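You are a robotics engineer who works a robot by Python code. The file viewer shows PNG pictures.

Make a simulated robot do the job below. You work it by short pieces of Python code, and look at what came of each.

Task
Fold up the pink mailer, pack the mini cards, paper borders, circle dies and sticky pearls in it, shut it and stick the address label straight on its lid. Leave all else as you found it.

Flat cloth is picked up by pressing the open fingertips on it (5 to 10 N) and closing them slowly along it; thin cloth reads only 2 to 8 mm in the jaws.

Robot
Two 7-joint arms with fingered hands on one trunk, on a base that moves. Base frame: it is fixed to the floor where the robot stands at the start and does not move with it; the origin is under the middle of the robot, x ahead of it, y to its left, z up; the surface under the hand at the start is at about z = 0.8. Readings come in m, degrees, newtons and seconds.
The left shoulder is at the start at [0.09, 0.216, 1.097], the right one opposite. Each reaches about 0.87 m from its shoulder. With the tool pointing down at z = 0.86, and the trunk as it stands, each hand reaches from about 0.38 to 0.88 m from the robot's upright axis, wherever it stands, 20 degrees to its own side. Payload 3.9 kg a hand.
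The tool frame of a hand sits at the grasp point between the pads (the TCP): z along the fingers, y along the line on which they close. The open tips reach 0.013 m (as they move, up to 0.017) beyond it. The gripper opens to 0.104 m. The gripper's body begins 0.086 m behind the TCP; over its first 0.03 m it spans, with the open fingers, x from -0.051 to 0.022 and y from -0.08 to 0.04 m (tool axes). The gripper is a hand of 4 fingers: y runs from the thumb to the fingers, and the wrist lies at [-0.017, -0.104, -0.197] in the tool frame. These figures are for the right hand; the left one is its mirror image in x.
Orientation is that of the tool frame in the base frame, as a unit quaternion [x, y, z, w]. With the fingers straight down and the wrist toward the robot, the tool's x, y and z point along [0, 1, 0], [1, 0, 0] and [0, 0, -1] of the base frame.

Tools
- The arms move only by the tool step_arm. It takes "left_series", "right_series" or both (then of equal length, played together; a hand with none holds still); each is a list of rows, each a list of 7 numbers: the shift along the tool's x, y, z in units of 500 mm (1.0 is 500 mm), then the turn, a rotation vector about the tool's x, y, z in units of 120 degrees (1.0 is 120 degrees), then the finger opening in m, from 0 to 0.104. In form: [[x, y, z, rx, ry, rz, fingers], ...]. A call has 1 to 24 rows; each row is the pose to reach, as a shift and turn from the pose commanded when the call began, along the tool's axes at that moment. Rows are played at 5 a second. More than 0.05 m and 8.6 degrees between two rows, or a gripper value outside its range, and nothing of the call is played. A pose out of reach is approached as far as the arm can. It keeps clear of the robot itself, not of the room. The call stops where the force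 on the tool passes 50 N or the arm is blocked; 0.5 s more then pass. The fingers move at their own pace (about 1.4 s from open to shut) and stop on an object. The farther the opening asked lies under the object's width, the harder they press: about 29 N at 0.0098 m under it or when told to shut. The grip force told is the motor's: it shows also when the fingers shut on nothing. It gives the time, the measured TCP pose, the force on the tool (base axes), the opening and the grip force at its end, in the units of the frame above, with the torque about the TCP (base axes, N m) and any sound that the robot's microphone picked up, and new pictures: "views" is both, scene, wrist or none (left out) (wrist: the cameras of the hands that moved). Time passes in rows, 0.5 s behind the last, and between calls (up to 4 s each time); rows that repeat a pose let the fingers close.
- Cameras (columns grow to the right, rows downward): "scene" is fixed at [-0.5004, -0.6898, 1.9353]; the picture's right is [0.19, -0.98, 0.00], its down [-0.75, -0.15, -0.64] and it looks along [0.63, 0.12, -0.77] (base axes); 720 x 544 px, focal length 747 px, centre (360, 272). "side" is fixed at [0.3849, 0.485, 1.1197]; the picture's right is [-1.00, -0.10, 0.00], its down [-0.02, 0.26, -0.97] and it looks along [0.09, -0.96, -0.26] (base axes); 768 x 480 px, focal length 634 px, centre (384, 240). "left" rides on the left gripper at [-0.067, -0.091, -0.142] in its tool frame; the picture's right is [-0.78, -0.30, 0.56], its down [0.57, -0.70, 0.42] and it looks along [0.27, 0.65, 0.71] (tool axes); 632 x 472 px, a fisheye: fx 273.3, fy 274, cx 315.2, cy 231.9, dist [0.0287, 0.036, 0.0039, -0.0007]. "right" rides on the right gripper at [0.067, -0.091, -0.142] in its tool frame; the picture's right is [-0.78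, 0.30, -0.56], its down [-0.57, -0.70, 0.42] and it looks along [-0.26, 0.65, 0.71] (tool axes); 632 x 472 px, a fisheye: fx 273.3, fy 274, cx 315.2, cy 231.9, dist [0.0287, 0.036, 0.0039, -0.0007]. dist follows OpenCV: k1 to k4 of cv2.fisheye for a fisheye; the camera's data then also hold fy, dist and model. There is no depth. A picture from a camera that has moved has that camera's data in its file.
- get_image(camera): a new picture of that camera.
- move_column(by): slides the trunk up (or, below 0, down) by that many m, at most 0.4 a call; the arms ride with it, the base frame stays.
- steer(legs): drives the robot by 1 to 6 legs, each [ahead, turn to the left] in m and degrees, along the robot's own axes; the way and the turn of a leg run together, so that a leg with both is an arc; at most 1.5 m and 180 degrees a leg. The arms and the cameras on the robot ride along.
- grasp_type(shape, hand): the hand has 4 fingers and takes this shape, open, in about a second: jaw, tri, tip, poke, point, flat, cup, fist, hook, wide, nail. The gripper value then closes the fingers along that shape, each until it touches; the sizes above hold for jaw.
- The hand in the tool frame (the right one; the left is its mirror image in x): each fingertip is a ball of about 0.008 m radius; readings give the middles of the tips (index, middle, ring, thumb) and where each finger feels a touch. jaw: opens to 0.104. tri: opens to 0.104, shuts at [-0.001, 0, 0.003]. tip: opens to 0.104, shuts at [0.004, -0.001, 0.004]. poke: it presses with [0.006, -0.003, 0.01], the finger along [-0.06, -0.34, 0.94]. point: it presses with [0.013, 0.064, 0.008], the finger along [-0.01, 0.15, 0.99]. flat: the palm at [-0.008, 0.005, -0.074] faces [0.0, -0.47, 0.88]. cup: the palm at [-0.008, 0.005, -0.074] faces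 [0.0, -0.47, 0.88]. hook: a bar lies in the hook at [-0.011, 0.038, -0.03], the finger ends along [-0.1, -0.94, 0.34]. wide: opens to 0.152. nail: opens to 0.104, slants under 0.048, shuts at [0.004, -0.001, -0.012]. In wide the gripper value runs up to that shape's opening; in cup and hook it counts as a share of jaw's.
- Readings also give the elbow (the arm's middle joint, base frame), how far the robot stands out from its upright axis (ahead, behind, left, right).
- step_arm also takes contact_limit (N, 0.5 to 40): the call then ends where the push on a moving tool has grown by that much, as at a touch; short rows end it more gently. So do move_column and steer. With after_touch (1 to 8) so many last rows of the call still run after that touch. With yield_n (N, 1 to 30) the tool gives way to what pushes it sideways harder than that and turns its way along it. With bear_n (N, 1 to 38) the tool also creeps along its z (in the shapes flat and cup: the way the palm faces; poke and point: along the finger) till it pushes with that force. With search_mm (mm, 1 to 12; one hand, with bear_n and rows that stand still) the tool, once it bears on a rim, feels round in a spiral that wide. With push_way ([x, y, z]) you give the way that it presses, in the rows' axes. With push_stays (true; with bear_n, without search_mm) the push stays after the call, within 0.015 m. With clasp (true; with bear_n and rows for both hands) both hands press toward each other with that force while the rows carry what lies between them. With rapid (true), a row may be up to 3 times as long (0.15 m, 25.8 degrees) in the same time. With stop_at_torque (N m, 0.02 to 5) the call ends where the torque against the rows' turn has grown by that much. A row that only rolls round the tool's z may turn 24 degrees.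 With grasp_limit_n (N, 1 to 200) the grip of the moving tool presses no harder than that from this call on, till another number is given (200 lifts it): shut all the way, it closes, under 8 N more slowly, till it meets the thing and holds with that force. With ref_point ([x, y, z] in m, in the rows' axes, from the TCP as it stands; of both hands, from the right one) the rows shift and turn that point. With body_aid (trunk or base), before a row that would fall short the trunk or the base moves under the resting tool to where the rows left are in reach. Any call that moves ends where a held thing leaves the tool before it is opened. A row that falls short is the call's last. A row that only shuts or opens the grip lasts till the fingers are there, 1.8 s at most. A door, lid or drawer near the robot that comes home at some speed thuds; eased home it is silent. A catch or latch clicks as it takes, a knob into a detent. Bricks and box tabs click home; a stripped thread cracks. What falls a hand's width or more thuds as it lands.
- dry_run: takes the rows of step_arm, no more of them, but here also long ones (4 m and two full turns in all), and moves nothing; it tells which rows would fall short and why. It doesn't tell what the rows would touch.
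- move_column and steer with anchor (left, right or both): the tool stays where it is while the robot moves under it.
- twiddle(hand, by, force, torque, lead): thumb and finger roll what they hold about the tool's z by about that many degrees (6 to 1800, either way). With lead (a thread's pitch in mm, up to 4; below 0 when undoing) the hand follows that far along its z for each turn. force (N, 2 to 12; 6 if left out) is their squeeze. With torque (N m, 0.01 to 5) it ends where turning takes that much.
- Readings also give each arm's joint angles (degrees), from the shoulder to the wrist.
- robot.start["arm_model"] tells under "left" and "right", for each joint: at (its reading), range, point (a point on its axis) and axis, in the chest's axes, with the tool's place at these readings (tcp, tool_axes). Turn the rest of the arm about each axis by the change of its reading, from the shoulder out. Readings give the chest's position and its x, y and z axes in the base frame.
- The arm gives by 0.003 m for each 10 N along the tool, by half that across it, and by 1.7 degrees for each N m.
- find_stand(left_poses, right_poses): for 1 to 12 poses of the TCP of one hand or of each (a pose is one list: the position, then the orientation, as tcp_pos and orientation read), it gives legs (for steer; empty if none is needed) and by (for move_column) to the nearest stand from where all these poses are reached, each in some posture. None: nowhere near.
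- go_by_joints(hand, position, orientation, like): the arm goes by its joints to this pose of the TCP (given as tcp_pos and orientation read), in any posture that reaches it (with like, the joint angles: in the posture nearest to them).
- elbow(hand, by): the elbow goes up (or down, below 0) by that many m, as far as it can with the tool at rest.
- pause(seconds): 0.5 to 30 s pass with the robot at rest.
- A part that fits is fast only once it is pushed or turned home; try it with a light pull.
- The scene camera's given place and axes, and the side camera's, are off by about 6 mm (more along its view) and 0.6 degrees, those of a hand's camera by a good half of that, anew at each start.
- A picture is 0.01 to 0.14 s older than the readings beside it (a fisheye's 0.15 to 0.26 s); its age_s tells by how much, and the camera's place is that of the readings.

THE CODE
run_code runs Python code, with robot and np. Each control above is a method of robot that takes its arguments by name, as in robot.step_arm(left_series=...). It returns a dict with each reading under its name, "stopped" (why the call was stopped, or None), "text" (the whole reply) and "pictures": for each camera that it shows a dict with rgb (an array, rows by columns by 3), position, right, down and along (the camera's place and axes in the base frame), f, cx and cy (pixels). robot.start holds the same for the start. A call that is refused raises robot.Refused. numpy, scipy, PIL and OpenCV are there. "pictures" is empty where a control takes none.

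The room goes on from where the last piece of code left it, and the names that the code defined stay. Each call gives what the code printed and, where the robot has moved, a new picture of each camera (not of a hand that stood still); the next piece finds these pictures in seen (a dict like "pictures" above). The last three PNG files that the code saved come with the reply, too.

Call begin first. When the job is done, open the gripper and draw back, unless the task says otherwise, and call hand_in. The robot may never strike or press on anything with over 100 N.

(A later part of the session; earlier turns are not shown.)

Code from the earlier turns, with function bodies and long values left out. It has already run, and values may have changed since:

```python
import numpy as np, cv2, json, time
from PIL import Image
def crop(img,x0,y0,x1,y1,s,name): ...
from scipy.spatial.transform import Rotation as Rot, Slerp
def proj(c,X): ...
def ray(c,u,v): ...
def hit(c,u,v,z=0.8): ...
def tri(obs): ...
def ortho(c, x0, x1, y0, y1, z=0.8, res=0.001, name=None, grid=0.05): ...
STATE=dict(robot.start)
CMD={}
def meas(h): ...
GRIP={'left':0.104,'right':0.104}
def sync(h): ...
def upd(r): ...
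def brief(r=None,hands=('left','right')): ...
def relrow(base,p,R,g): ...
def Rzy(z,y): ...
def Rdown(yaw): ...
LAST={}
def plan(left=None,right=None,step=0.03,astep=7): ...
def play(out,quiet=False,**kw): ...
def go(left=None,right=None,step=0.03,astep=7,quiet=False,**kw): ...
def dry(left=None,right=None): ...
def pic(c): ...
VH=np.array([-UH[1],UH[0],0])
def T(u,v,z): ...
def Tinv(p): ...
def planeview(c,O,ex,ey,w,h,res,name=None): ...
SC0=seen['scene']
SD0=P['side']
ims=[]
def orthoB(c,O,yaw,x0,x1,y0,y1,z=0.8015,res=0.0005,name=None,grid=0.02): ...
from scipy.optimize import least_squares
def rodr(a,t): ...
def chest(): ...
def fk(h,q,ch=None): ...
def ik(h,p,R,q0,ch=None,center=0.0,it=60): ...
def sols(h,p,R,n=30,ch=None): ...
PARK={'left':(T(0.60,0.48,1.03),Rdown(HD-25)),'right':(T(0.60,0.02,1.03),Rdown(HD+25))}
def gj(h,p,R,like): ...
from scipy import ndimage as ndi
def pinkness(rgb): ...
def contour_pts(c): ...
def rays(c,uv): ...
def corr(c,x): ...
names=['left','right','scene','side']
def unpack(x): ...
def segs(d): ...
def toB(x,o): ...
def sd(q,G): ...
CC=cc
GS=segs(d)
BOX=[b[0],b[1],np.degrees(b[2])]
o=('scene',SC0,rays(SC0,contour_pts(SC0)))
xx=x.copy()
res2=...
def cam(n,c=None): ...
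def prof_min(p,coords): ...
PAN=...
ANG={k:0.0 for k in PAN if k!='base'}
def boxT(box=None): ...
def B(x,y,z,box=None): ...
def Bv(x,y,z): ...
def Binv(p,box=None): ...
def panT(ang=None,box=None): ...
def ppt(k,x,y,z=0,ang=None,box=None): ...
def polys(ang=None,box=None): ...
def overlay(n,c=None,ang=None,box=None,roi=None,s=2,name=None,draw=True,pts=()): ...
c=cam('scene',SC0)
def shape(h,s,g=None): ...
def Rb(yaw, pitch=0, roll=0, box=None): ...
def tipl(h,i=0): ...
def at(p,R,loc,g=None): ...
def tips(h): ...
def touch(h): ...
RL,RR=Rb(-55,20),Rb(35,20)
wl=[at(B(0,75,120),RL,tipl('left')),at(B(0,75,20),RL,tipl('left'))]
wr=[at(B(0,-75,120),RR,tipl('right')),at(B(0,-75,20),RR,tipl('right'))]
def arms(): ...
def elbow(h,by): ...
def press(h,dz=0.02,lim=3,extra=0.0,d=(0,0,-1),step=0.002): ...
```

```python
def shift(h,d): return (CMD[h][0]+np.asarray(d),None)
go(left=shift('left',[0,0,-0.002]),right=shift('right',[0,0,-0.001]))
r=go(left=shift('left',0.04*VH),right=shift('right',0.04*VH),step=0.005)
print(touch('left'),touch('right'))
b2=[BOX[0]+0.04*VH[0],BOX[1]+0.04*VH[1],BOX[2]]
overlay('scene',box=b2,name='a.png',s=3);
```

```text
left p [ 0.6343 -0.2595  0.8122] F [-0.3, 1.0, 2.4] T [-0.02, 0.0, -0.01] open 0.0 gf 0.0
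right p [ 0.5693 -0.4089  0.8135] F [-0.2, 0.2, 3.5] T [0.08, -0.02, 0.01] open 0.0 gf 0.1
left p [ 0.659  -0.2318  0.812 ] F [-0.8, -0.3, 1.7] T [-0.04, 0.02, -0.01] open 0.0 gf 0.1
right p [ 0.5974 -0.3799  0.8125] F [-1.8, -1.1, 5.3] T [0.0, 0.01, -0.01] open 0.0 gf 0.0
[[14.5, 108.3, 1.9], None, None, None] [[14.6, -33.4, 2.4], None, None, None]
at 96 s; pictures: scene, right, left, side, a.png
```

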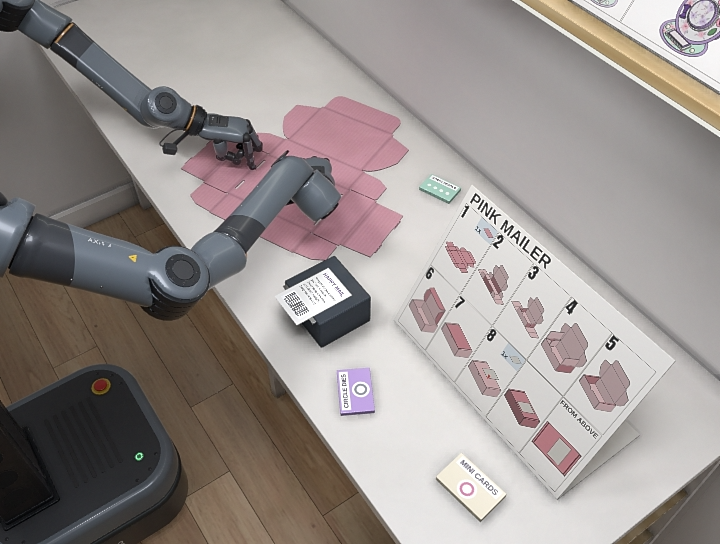

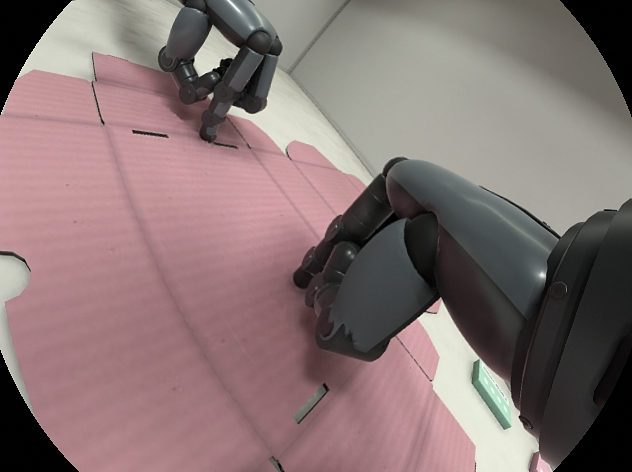

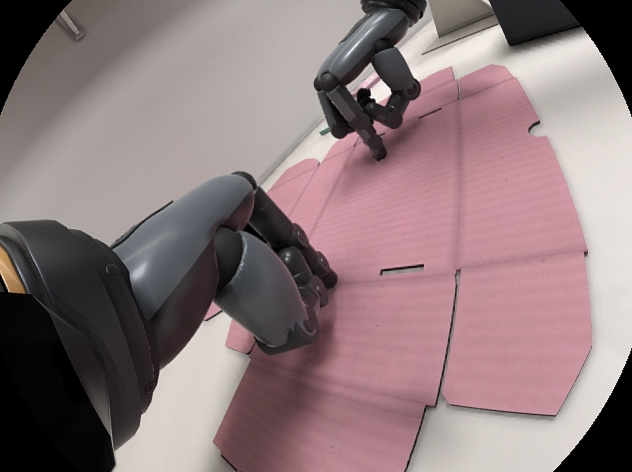

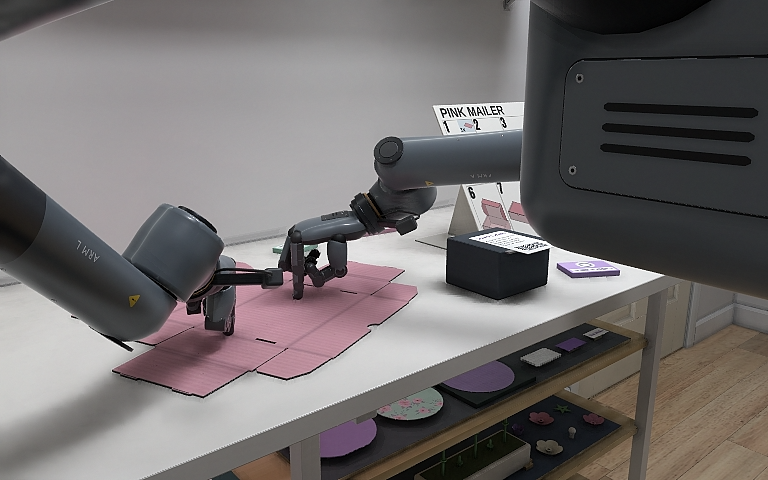

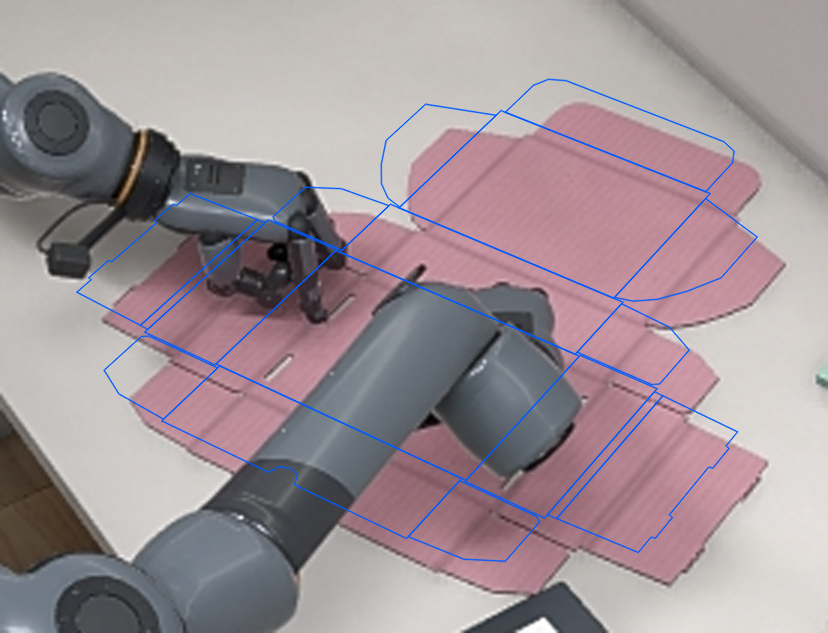

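```python
go(left=shift('left',[0,0,0.06]),right=shift('right',[0,0,0.06]),quiet=True)
go(left=PARK['left'],right=PARK['right'],quiet=True)
shape('left','tip',0.104);shape('right','tip',0.104)
def feat(c):
    rgb=np.asarray(c['rgb']).astype(float);k=pinkness(rgb);lum=rgb.mean(2)
    m=(k>0.045)&(lum>55)
    n,lab,st,_=cv2.connectedComponentsWithStats(m.astype(np.uint8)); m=np.isin(lab,[i for i in range(1,n) if st[i,4]>150])
    bg=(k<0.025)&(lum>125)
    g=rgb[...,1]
    ridge=ndi.grey_closing(g,size=(5,5))-g
    dark=(ridge>28)&(ndi.uniform_filter((m|bg).astype(float),7)>0.6)&ndi.binary_dilation(m,iterations=2)
    # keep ridge crests only
    crest=((g<=np.roll(g,1,0))&(g<=np.roll(g,-1,0)))|((g<=np.roll(g,1,1))&(g<=np.roll(g,-1,1)))
    dk=np.argwhere(dark&crest)[:,::-1].astype(float)
    nd=~ndi.binary_dilation(dark,iterations=2)
    ks=ndi.gaussian_filter(k,0.7);kin=ndi.maximum_filter(ks,5);kout=ndi.minimum_filter(ks,5);f=ks-(kin+kout)/2
    ok=ndi.binary_dilation(bg,iterations=2)&ndi.binary_dilation(m,iterations=2)&nd&(kin-kout>0.04)&(ndi.minimum_filter(lum,5)>60)
    pts=[]
    for ax in (0,1):
        f2=np.roll(f,-1,ax);z=(f*f2<0)&ok;ij=np.argwhere(z).astype(float);ij[:,ax]+=(f/(f-f2+1e-12))[z];pts.append(ij[:,::-1])
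    return np.vstack(pts),dk
EDGES=[]
for k,(par,pt,d,pl) in PAN.items():
    for i in range(len(pl)):
        a,b_=np.array(pl[i],float),np.array(pl[(i+1)%len(pl)],float); n=max(1,int(np.linalg.norm(b_-a)/25))
        for j in range(n): EDGES.append((k,a+(b_-a)*j/n,a+(b_-a)*(j+1)/n))
EK={k:np.array([i for i,e in enumerate(EDGES) if e[0]==k]) for k in PAN}
EA=np.array([[*e[1],0,1000] for e in EDGES])/1000;EB=np.array([[*e[2],0,1000] for e in EDGES])/1000
def edges3(ang,box):
    Ts=panT(ang,box);A=np.zeros((len(EA),3));Bq=A.copy()
    for k,ix in EK.items(): A[ix]=(EA[ix]@Ts[k].T)[:,:3];Bq[ix]=(EB[ix]@Ts[k].T)[:,:3]
    return A,Bq,Ts
from matplotlib.path import Path as MPath
PP={k:MPath(np.array(PAN[k][3],float)/1000) for k in PAN}
def visible(c,X,Ts,own):
    vis=np.ones(len(X),bool)
    for k,M in Ts.items():
        Mi=np.linalg.inv(M);o=(Mi@np.r_[c['position'],1])[:3];q=X@Mi[:3,:3].T+Mi[:3,3]
        t=o[2]/(o[2]-q[:,2]+1e-12);h=o+(q-o)*t[:,None];L=np.linalg.norm(q-o,axis=1)
        vis&=~((t>0)&((1-t)*L>0.004)&PP[k].contains_points(h[:,:2])&(own!=k))
    return vis
OWN=np.array([e[0] for e in EDGES])
def fit(free=(),cams=None,pose=True,thr=(12,6,3,2),show=True,pics=None,commit=True):
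    global BOX
    if pics is None: pics={n:pic(n) for n in (cams or names)}
    LAST['pics']=pics
    D=[]
    for n,c0 in pics.items():
        c=cam(n.rstrip('0123456789'),c0);e,dk=feat(c);p=np.vstack([e,dk]);
        if len(p)>700:p=p[np.random.default_rng(0).choice(len(p),700,replace=False)]
        D.append((c,p))
    free=list(free);x0=np.r_[BOX[0]*1000,BOX[1]*1000,BOX[2],[ANG[k] for k in free]]
    def un(y):
        y=y-100+x0
        return dict(zip(free,y[3:])),([y[0]/1000,y[1]/1000,y[2]] if pose else BOX)
    y=np.full(len(x0),100.0)
    for th in thr:
      for rep in range(2):
        A,Bq,Ts=edges3(*un(y));As=[]
        for c,p in D:
            vis=visible(c,(A+Bq)/2,Ts,OWN)&(((A+Bq)/2-c['position'])@c['along']>0.01)
            a=proj(c,A);b_=proj(c,Bq);t=b_-a;L=np.linalg.norm(t,axis=1)+1e-9;t/=L[:,None]
            e=p[:,None]-a[None];al=np.clip((e*t).sum(2),0,L);dist=np.linalg.norm(e-al[...,None]*t,axis=2);dist[:,~vis]=999
            j=dist.argmin(1);ok=dist.min(1)<th;As.append((j[ok],p[ok]))
        def rs(y):
            A,Bq,_=edges3(*un(y));out=[(y-100)*0.03]
            for (c,_),(j,p) in zip(D,As):
                a=proj(c,A[j]);t=proj(c,Bq[j])-a;t/=np.linalg.norm(t,axis=1)[:,None]+1e-9;e=p-a;out.append(e[:,0]*t[:,1]-e[:,1]*t[:,0])
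            return np.concatenate(out)
        rr=least_squares(rs,y,loss='soft_l1',f_scale=max(0.7,th/4),max_nfev=6);y=rr.x
    a,b_=un(y)
    sig=np.sqrt(np.diag(np.linalg.inv(rr.jac.T@rr.jac+1e-6*np.eye(len(y)))))
    print('fit rms %.2f'%np.sqrt(np.mean(rr.fun**2)),'inl',[(len(a_[0]),len(d_[1])) for a_,d_ in zip(As,D)],'box u,v',Tinv([b_[0],b_[1],0])[:2].round(4),'yaw %.1f'%b_[2],'d',(y-100)[:3].round(1),{k:(round(float(v),1),round(float(s),1)) for (k,v),s in zip(a.items(),sig[3:])})
    if commit: BOX=list(b_);ANG.update({k:float(v) for k,v in a.items()})
    if show: sheet(pics,a,b_)
def sheet(pics=None,ang=None,box=None,draw=True,name='a.png',H=520,pts=()):
    pics=pics or LAST['pics'];ims=[]
    for n,c in pics.items():
        try:
            im=overlay(n.rstrip('0123456789'),c,ang,box,s=3,draw=draw,pts=pts);f=min(H/im.shape[0],700/im.shape[1]);im=cv2.resize(im,None,fx=f,fy=f,interpolation=cv2.INTER_AREA)
        except Exception as ex: im=np.zeros((10,10,3),np.uint8)
        t=np.zeros((H,700,3),np.uint8);t[:im.shape[0],:im.shape[1]]=im[:H,:700];ims.append(t)
    if len(ims)%2: ims.append(ims[0]*0)
    Image.fromarray(np.vstack([np.hstack(ims[i:i+2]) for i in range(0,len(ims),2)])).save(name)
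t0=time.time();fit();print(time.time()-t0)
```

```text
left tip [[-0.0117, 0.0586, 0.0029], [0.011, -0.0033, -0.0467], [0.0298, -0.0074, -0.0546], [0.0002, -0.0603, 0.0008]] 0.1038
right tip [[0.0124, 0.0584, 0.0032], [-0.0112, -0.0042, -0.0452], [-0.0303, -0.007, -0.0538], [0.0013, -0.0594, 0.0011]] 0.1017
Traceback (most recent call last):
  File "code21", line 34, in <module>
    from matplotlib.path import Path as MPath
ModuleNotFoundError: No module named 'matplotlib'
at 103 s; pictures: scene, right, left, side
```

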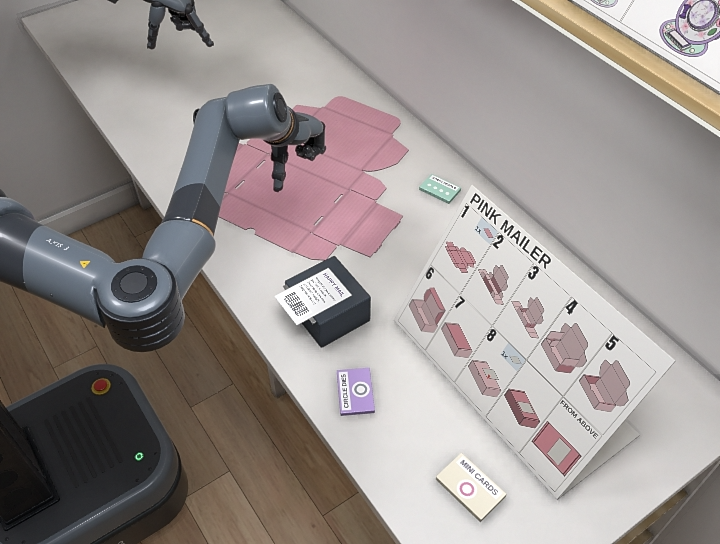

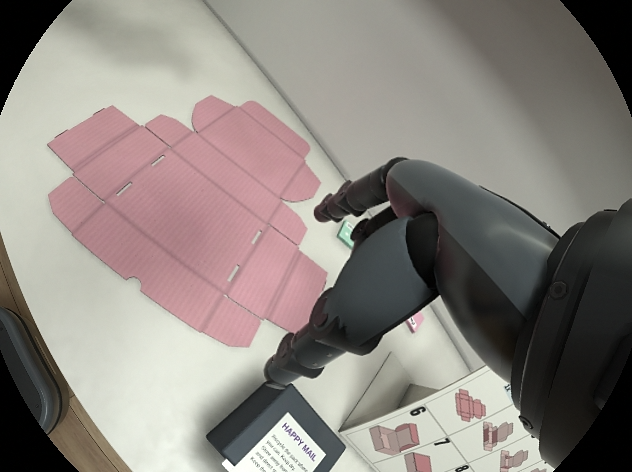

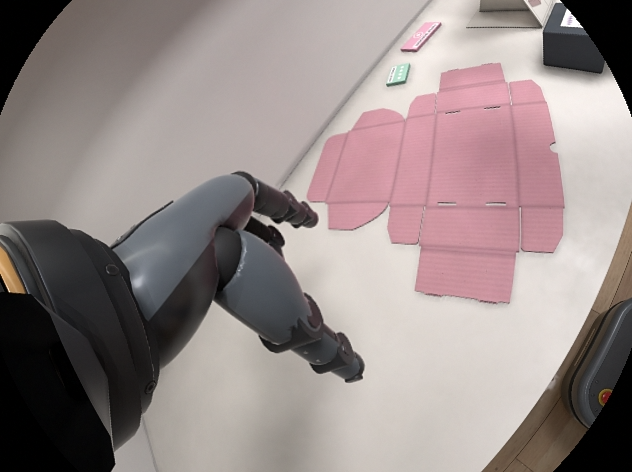

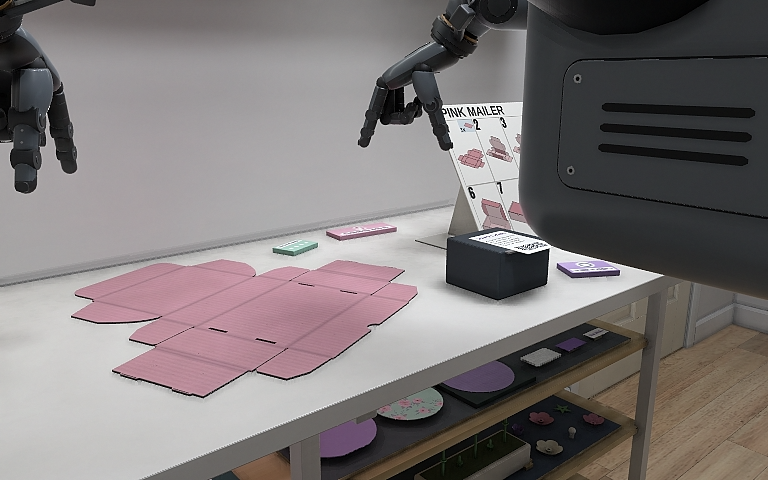

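```python
def inpoly(pl,q):
    a=pl;b=np.roll(pl,-1,0);x=q[:,:1];y=q[:,1:2]
    c=((a[:,1]>y)!=(b[:,1]>y))&(x<(b[:,0]-a[:,0])*(y-a[:,1])/(b[:,1]-a[:,1]+1e-15)+a[:,0]); return c.sum(1)%2==1
PP={k:np.array(PAN[k][3],float)/1000 for k in PAN}
def visible(c,X,Ts,own):
    vis=np.ones(len(X),bool)
    for k,M in Ts.items():
        Mi=np.linalg.inv(M);o=(Mi@np.r_[c['position'],1])[:3];q=X@Mi[:3,:3].T+Mi[:3,3]
        t=o[2]/(o[2]-q[:,2]+1e-12);h=o+(q-o)*t[:,None];L=np.linalg.norm(q-o,axis=1)
        vis&=~((t>0)&((1-t)*L>0.004)&inpoly(PP[k],h[:,:2])&(own!=k))
    return vis
OWN=np.array([e[0] for e in EDGES])
def fit(free=(),cams=None,pose=True,thr=(12,6,3,2),show=True,pics=None,commit=True):
    global BOX
    if pics is None: pics={n:pic(n) for n in (cams or names)}
    LAST['pics']=pics
    D=[]
    for n,c0 in pics.items():
        c=cam(n.rstrip('0123456789'),c0);e,dk=feat(c);p=np.vstack([e,dk]);
        if len(p)>700:p=p[np.random.default_rng(0).choice(len(p),700,replace=False)]
        if len(p): D.append((c,p))
    free=list(free);x0=np.r_[BOX[0]*1000,BOX[1]*1000,BOX[2],[ANG[k] for k in free]]
    def un(y):
        y=y-100+x0
        return dict(zip(free,y[3:])),([y[0]/1000,y[1]/1000,y[2]] if pose else BOX)
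    y=np.full(len(x0),100.0)
    for th in thr:
      for rep in range(2):
        A,Bq,Ts=edges3(*un(y));As=[]
        for c,p in D:
            vis=visible(c,(A+Bq)/2,Ts,OWN)&(((A+Bq)/2-c['position'])@c['along']>0.01)
            a=proj(c,A);b_=proj(c,Bq);t=b_-a;L=np.linalg.norm(t,axis=1)+1e-9;t/=L[:,None]
            e=p[:,None]-a[None];al=np.clip((e*t).sum(2),0,L);dist=np.linalg.norm(e-al[...,None]*t,axis=2);dist[:,~vis]=999
            j=dist.argmin(1);ok=dist.min(1)<th;As.append((j[ok],p[ok]))
        def rs(y):
            A,Bq,_=edges3(*un(y));out=[(y-100)*0.03]
            for (c,_),(j,p) in zip(D,As):
                a=proj(c,A[j]);t=proj(c,Bq[j])-a;t/=np.linalg.norm(t,axis=1)[:,None]+1e-9;e=p-a;out.append(e[:,0]*t[:,1]-e[:,1]*t[:,0])
            return np.concatenate(out)
        rr=least_squares(rs,y,loss='soft_l1',f_scale=max(0.7,th/4),max_nfev=6);y=rr.x
    a,b_=un(y)
    sig=np.sqrt(np.diag(np.linalg.inv(rr.jac.T@rr.jac+1e-6*np.eye(len(y)))))
    print('fit rms %.2f'%np.sqrt(np.mean(rr.fun**2)),'inl',[(len(a_[0]),len(d_[1])) for a_,d_ in zip(As,D)],'box u,v',Tinv([b_[0],b_[1],0])[:2].round(4),'yaw %.1f'%b_[2],'d',(y-100)[:3].round(1),{k:(round(float(v),1),round(float(s),1)) for (k,v),s in zip(a.items(),sig[3:])})
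    if commit: BOX=list(b_);ANG.update({k:float(v) for k,v in a.items()})
    if show: sheet(pics,a,b_)
def sheet(pics=None,ang=None,box=None,draw=True,name='a.png',H=520,pts=()):
    pics=pics or LAST['pics'];ims=[]
    for n,c in pics.items():
        try:
            im=overlay(n.rstrip('0123456789'),c,ang,box,s=3,draw=draw,pts=pts);f=min(H/im.shape[0],700/im.shape[1]);im=cv2.resize(im,None,fx=f,fy=f,interpolation=cv2.INTER_AREA)
        except Exception as ex: im=np.zeros((10,10,3),np.uint8)
        t=np.zeros((H,700,3),np.uint8);t[:im.shape[0],:im.shape[1]]=im[:H,:700];ims.append(t)
    if len(ims)%2: ims.append(ims[0]*0)
    Image.fromarray(np.vstack([np.hstack(ims[i:i+2]) for i in range(0,len(ims),2)])).save(name)
t0=time.time();fit();print(time.time()-t0)
RR=Rb(50,-1.2)
go(right=[(B(0,0,80),RR),(B(0,0,20),RR)])
press('right',0.016,4,0.002); print(tips('right'))
```

```text
fit rms 0.50 inl [(422, 700), (471, 700), (167, 700), (437, 700)] box u,v [0.6612 0.1829] yaw -21.3 d [1.7 1.6 0. ] {}
5.404508352279663
right p [ 0.6027 -0.3309  0.8199] F [0.3, 0.8, 0.2] T [-0.01, 0.0, 0.01] open 0.1017 gf 0.1
right contact F [-1.3, -0.1, 4.5] tip [29.  54.2  8.7] touch [[28.4, 53.5, 2.8], None, None, None]
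[[ 29.   54.2   8.7]
 [  7.1  -8.1  58.3]
 [ 20.  -22.4  67.1]
 [-37.8 -43.9  12.6]]
at 108 s; pictures: scene, right, side, a.png
```

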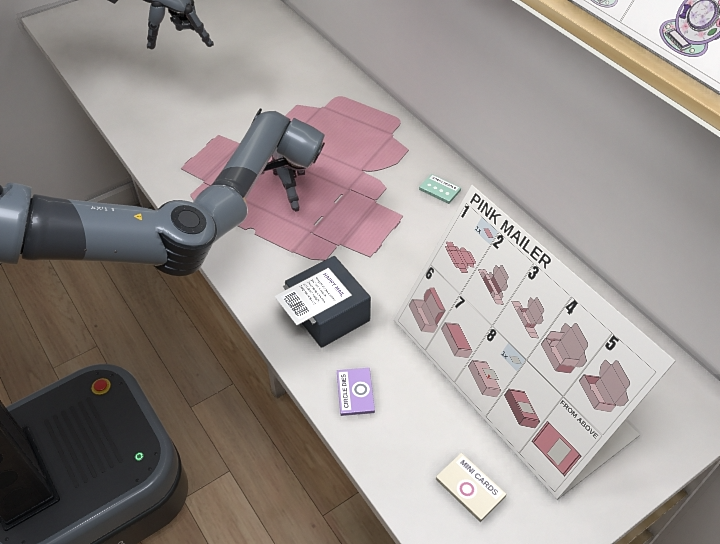

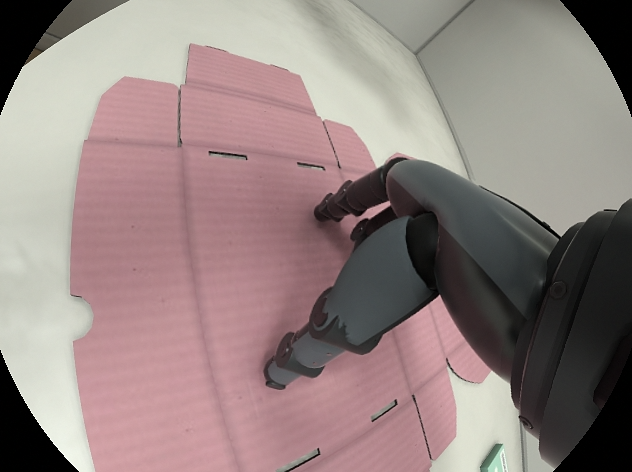

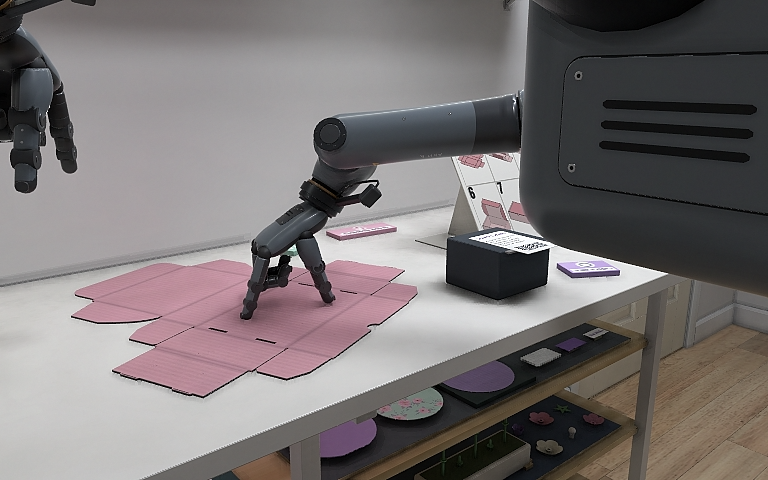

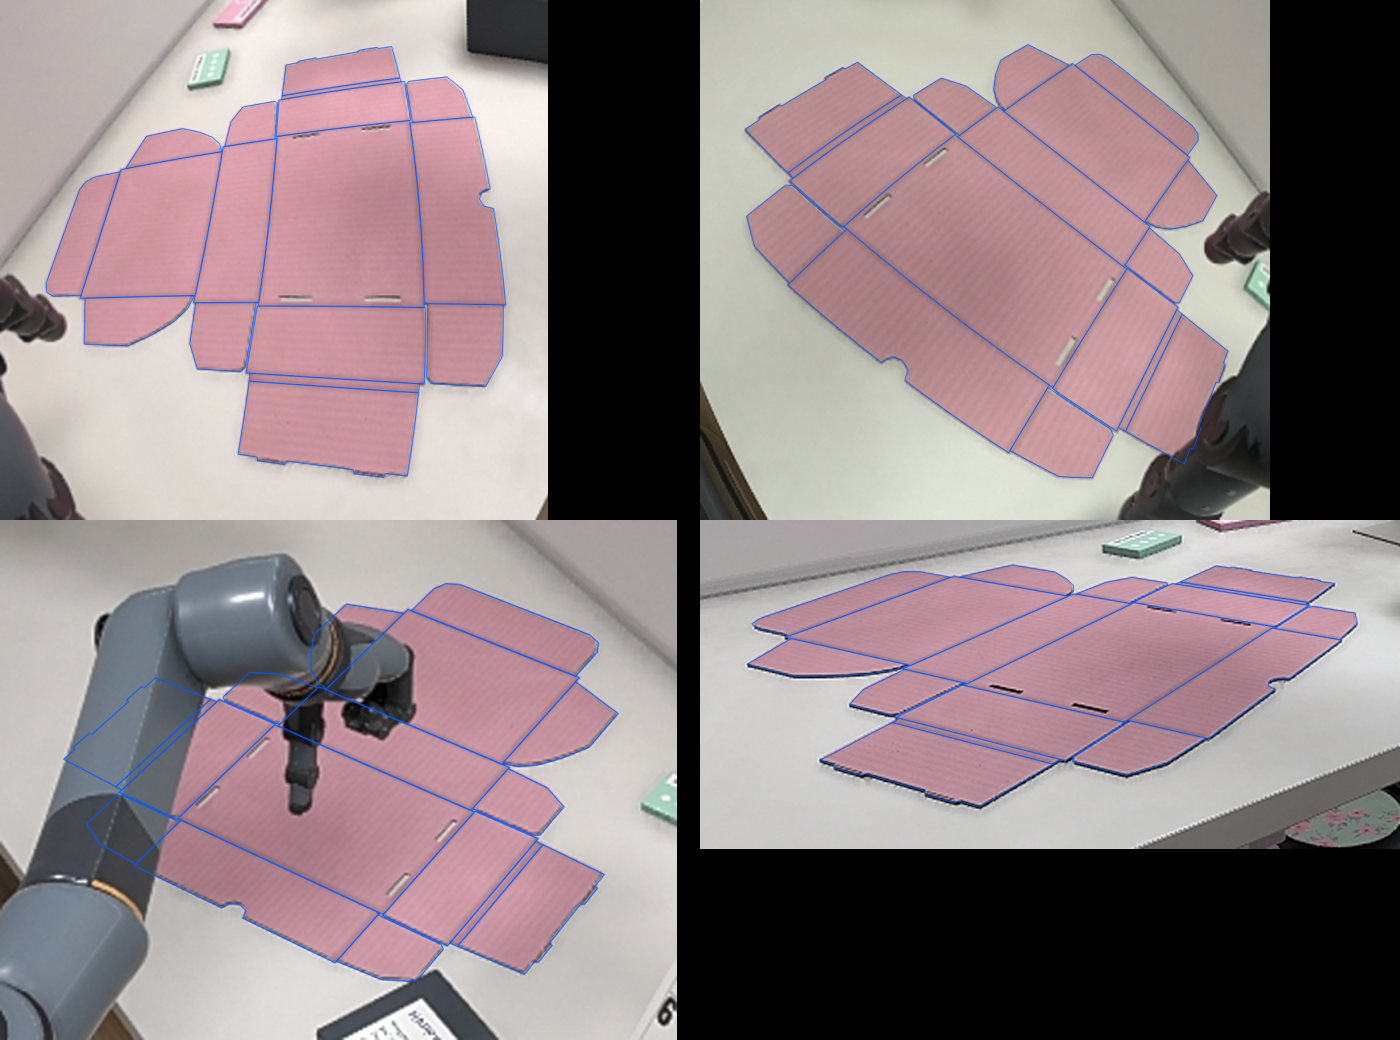

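```python
r=go(right=(CMD['right'][0]+[0,0,-0.0005],Rb(50,0.8)),step=0.001,astep=0.5);print(touch('right'),tips('right'))
r=go(right=shift('right',0.06*VH),step=0.006);print(touch('right'))
BOX=[BOX[0]+0.06*VH[0],BOX[1]+0.06*VH[1],BOX[2]]
fit(cams=['side','scene','left'],show=False)
```

```text
right p [ 0.6035 -0.3294  0.8111] F [0.1, 0.3, 3.8] T [-0.03, 0.08, -0.05] open 0.0982 gf 0.0
[[30.5, 54.2, 2.6], None, None, [-37.9, -44.1, 2.8]] [[ 29.8  55.2   8.6]
 [  7.4  -8.4  56.2]
 [ 20.2 -22.9  64.8]
 [-37.2 -44.2   9.5]]
right p [ 0.6429 -0.2891  0.8134] F [-1.8, -1.6, 5.2] T [0.15, -0.16, -0.01] open 0.0904 gf 0.1
[[47.7, 104.3, 2.7], None, None, [-15.0, 7.3, 2.9]]
fit rms 0.91 inl [(232, 700), (67, 700), (182, 700)] box u,v [0.6374 0.2537] yaw -23.6 d [-9.5 24.3 -2.4] {}
at 114 s; pictures: scene, right, side
```

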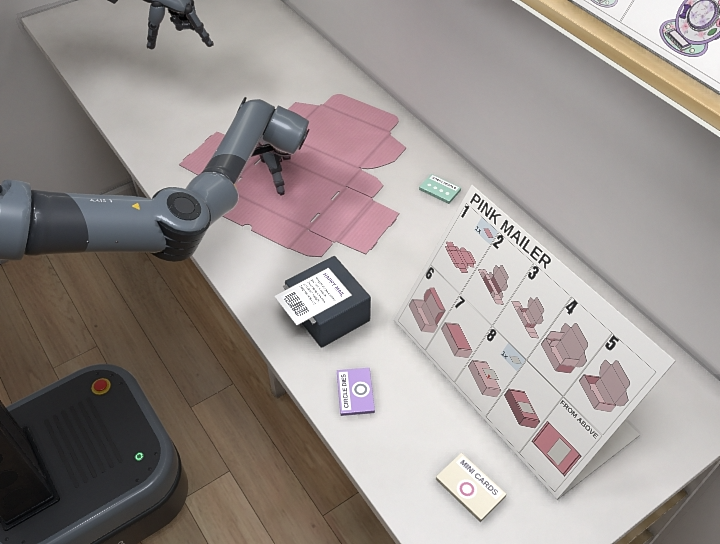

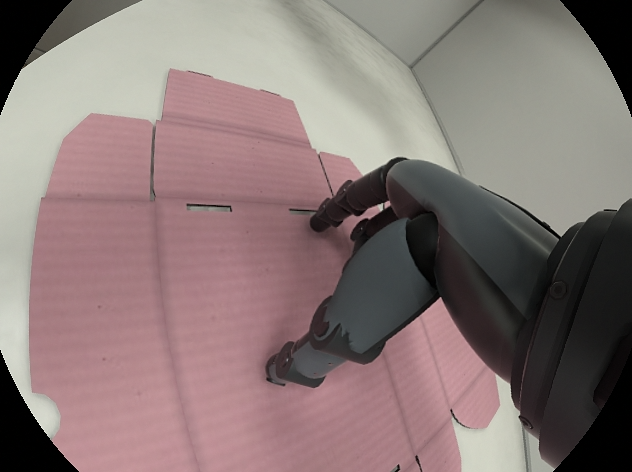

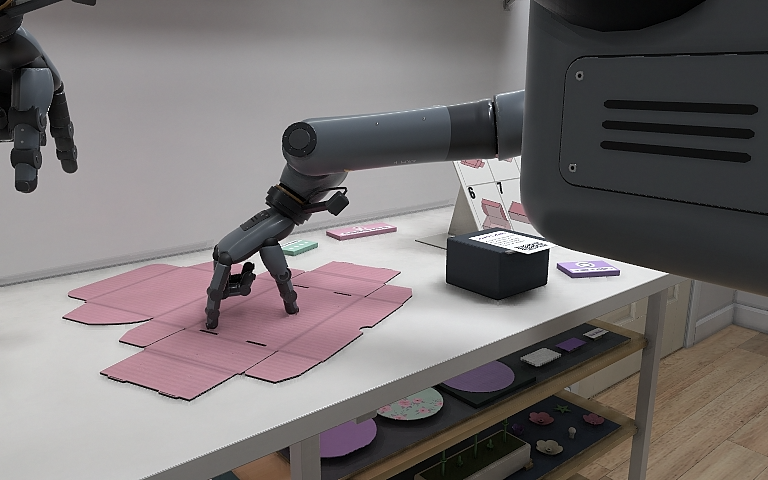

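```python
go(right=[shift('right',[0,0,0.08]),PARK['right']],quiet=True)
BOX=[0.615,-0.317,-22]
fit(thr=(20,12,6,3,2),show=False)
shape('left','flat');shape('right','flat')
crop(pic('side')['rgb'],0,0,520,260,2,'a.png')
```

```text
fit rms 0.54 inl [(427, 700), (498, 700), (165, 700), (435, 700)] box u,v [0.6623 0.1951] yaw -21.9 d [-4.9 -6.   0.1] {}
left flat [[-0.0164, 0.0933, -0.0209], [0.0108, 0.1031, -0.016], [0.0378, 0.092, -0.0181], [-0.0466, 0.053, -0.0445]] 0.0
right flat [[0.0158, 0.0918, -0.02], [-0.0112, 0.1002, -0.0135], [-0.0384, 0.0927, -0.0198], [0.0495, 0.0507, -0.0438]] 0.0002
at 124 s; pictures: scene, right, left, side, a.png
```

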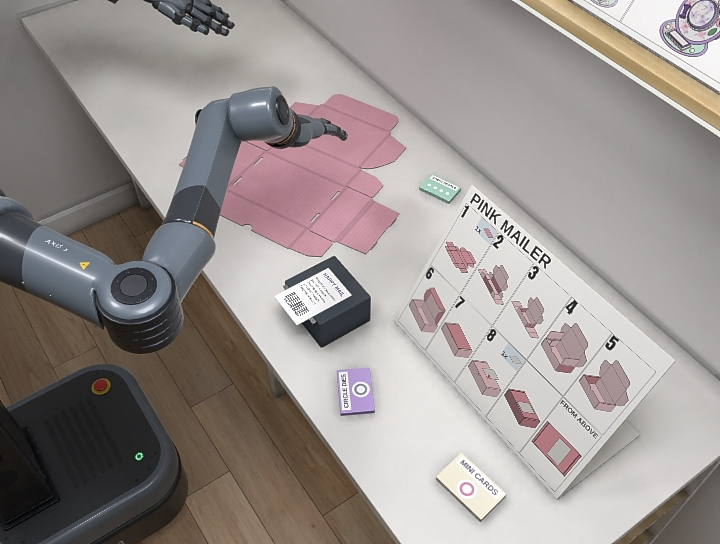

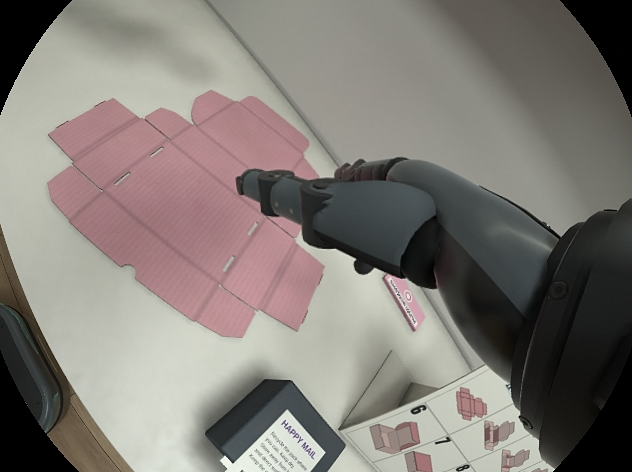

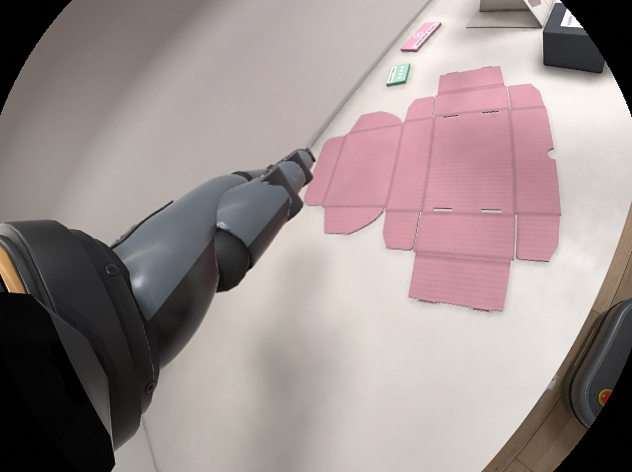

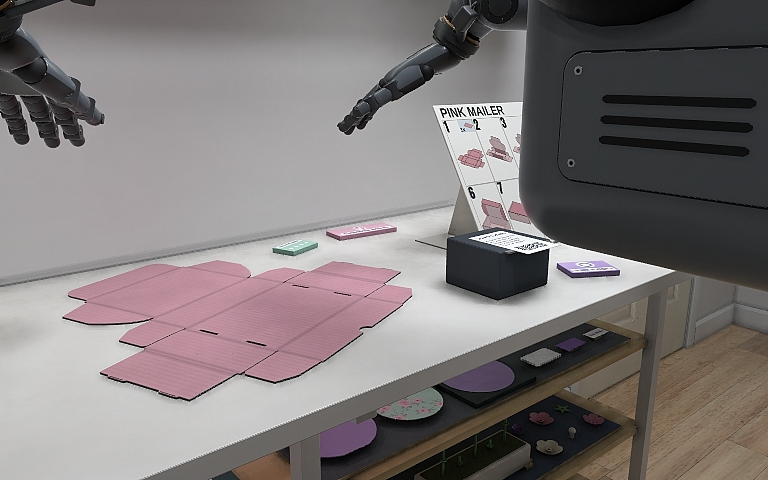

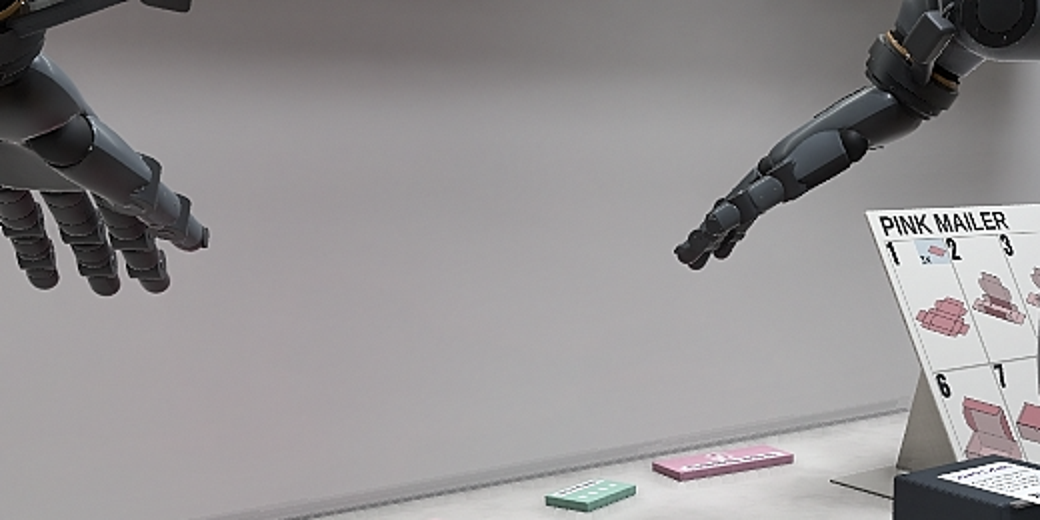

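```python
RL,RR=Rb(-45,0),Rb(25,0)
wl=[at(B(30,90,120),RL,tipl('left',1)),at(B(30,90,20),RL,tipl('left',1))];wr=[at(B(30,-90,120),RR,tipl('right',1)),at(B(30,-90,20),RR,tipl('right',1))]
print(dry(left=wl,right=wr)['text'][:100])
go(left=wl,right=wr,quiet=True)
press('left',0.022,2.5,0.001);press('right',0.022,2.5,0.001);arms()
def carry(newbox,hands,step=0.006,n=6):
    global BOX
    W={h:[] for h in hands};M0=boxT()
    for t in np.linspace(0,1,n+1)[1:]:
        M=boxT(list(np.array(BOX)*(1-t)+np.array(newbox)*t))@np.linalg.inv(M0)
        for h in hands: W[h].append((M[:3,:3]@CMD[h][0]+M[:3,3],Rot.from_matrix(M[:3,:3])*CMD[h][1]))
    r=go(**W,step=step,astep=1.5);BOX=list(newbox);return r
carry([BOX[0]+0.06*VH[0],BOX[1]+0.06*VH[1],BOX[2]],['left','right'])
sheet({n:pic(n) for n in ('scene','side')})
```

```text
every row is in reach
left fingertips at the last pose, as now bent (base frame): [[0.643, -0.25, 0.
left contact F [-0.4, 0.1, 2.6] tip [ 6.1 74.3 15.1] touch [None, [32.2, 88.2, 4.2], None, None]
right contact F [-0.1, -1.4, 2.5] tip [ 13.7 -66.8  14. ] touch [None, [34.3, -87.2, 3.1], None, None]
left [72.7, 54.9, -111.9, 106.3, 14.8, -35.5, 95.2] elbow [0.33  0.629 1.187]
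right [42.9, 49.6, -57.2, 83.2, 73.9, -40.1, -14.1] elbow [ 0.273 -0.166  1.084]
chest z 1.2049
left p [ 0.6624 -0.1168  0.7893] F [-0.6, -0.7, 0.3] T [-0.06, -0.05, -0.06] open 0.0 gf 0.0
right p [ 0.5453 -0.3702  0.7872] F [-0.9, -1.4, 3.2] T [-0.03, -0.35, -0.14] open 0.0001 gf 0.0
at 136 s; pictures: scene, right, left, side, a.png
```

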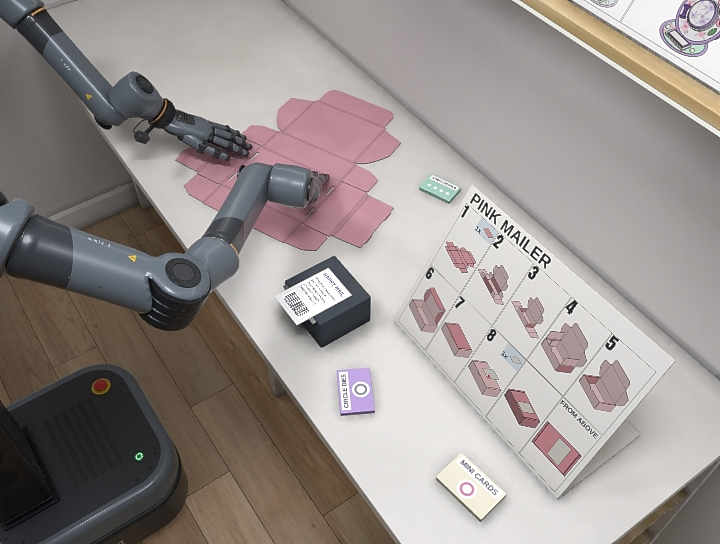

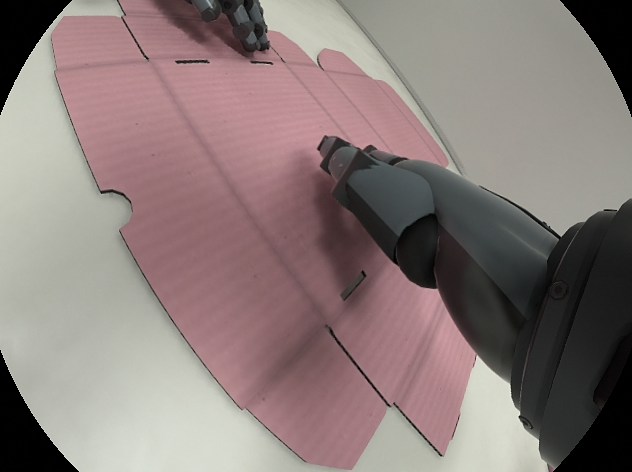

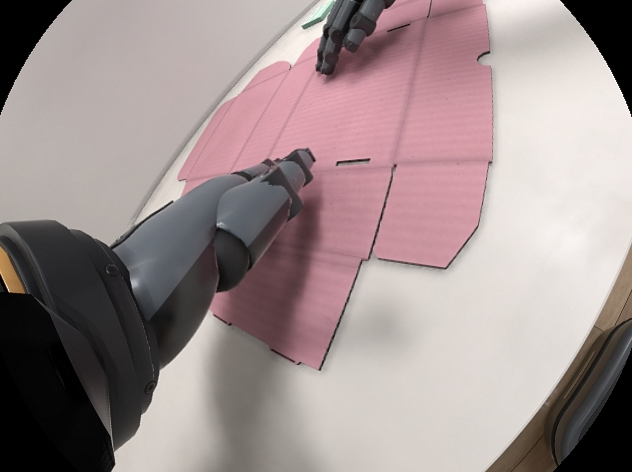

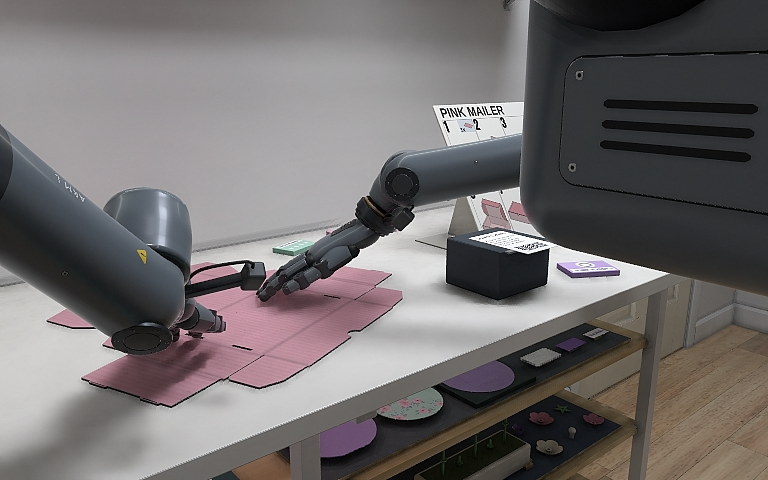

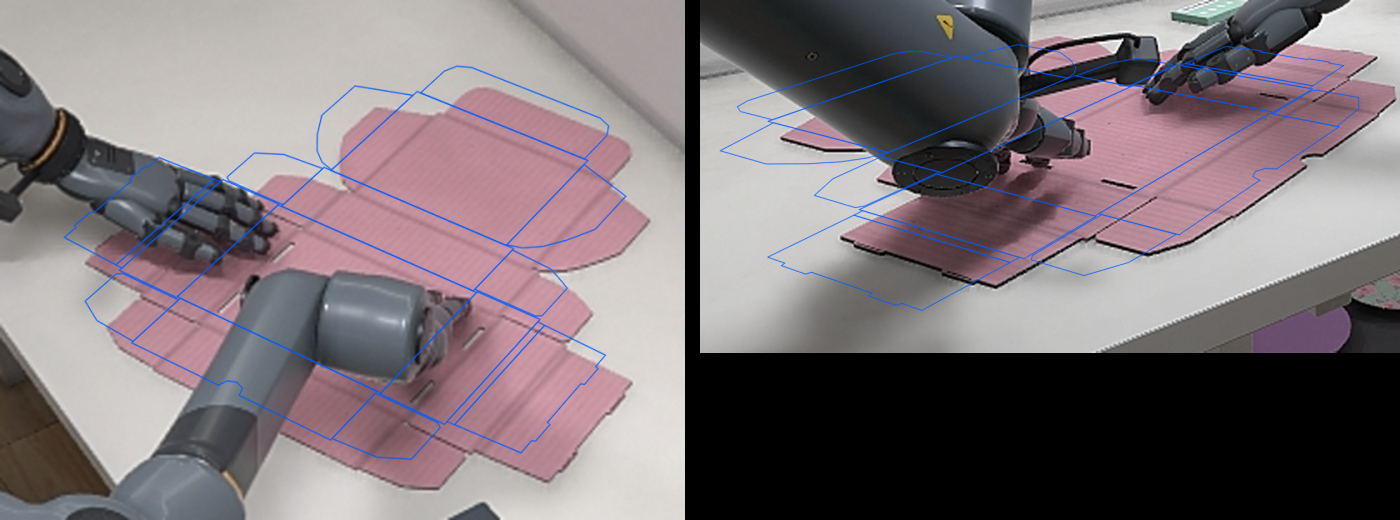

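```python
go(left=shift('left',[0,0,0.08]),right=shift('right',[0,0,0.08]),quiet=True)
go(left=PARK['left'],right=PARK['right'],quiet=True)
shape('left','poke');shape('right','nail',0.045)
BOX=[BOX[0]-0.036*VH[0],BOX[1]-0.036*VH[1],BOX[2]]
fit(thr=(20,12,6,3,2),show=False)
def gam(a): return (255*(np.asarray(a)/255.)**0.55).astype(np.uint8)
crop(gam(ims[1]),100,80,420,190,4.2,'a.png');crop(gam(ims[3]),150,90,370,190,6,'b.png');crop(gam(np.hstack([ims[4][110:210,210:310],ims[5][90:190,50:150]])),0,0,200,100,6,'c.png')
```

```text
left poke [[-0.0059, -0.0036, 0.0014], [0.0112, -0.0035, -0.043], [0.0299, -0.007, -0.0493], [-0.0178, 0.0009, -0.0345]] 0.0
right nail [[0.0097, 0.0289, -0.0118], [-0.0113, -0.0032, -0.0466], [-0.0301, -0.0075, -0.0544], [0.0, -0.0306, -0.0129]] 0.0452
fit rms 0.51 inl [(436, 700), (476, 700), (172, 700), (426, 700)] box u,v [0.6615 0.2152] yaw -21.7 d [-3.3 -2.2  0.2] {}
at 145 s; pictures: scene, right, left, side, a.png, b.png, c.png
```

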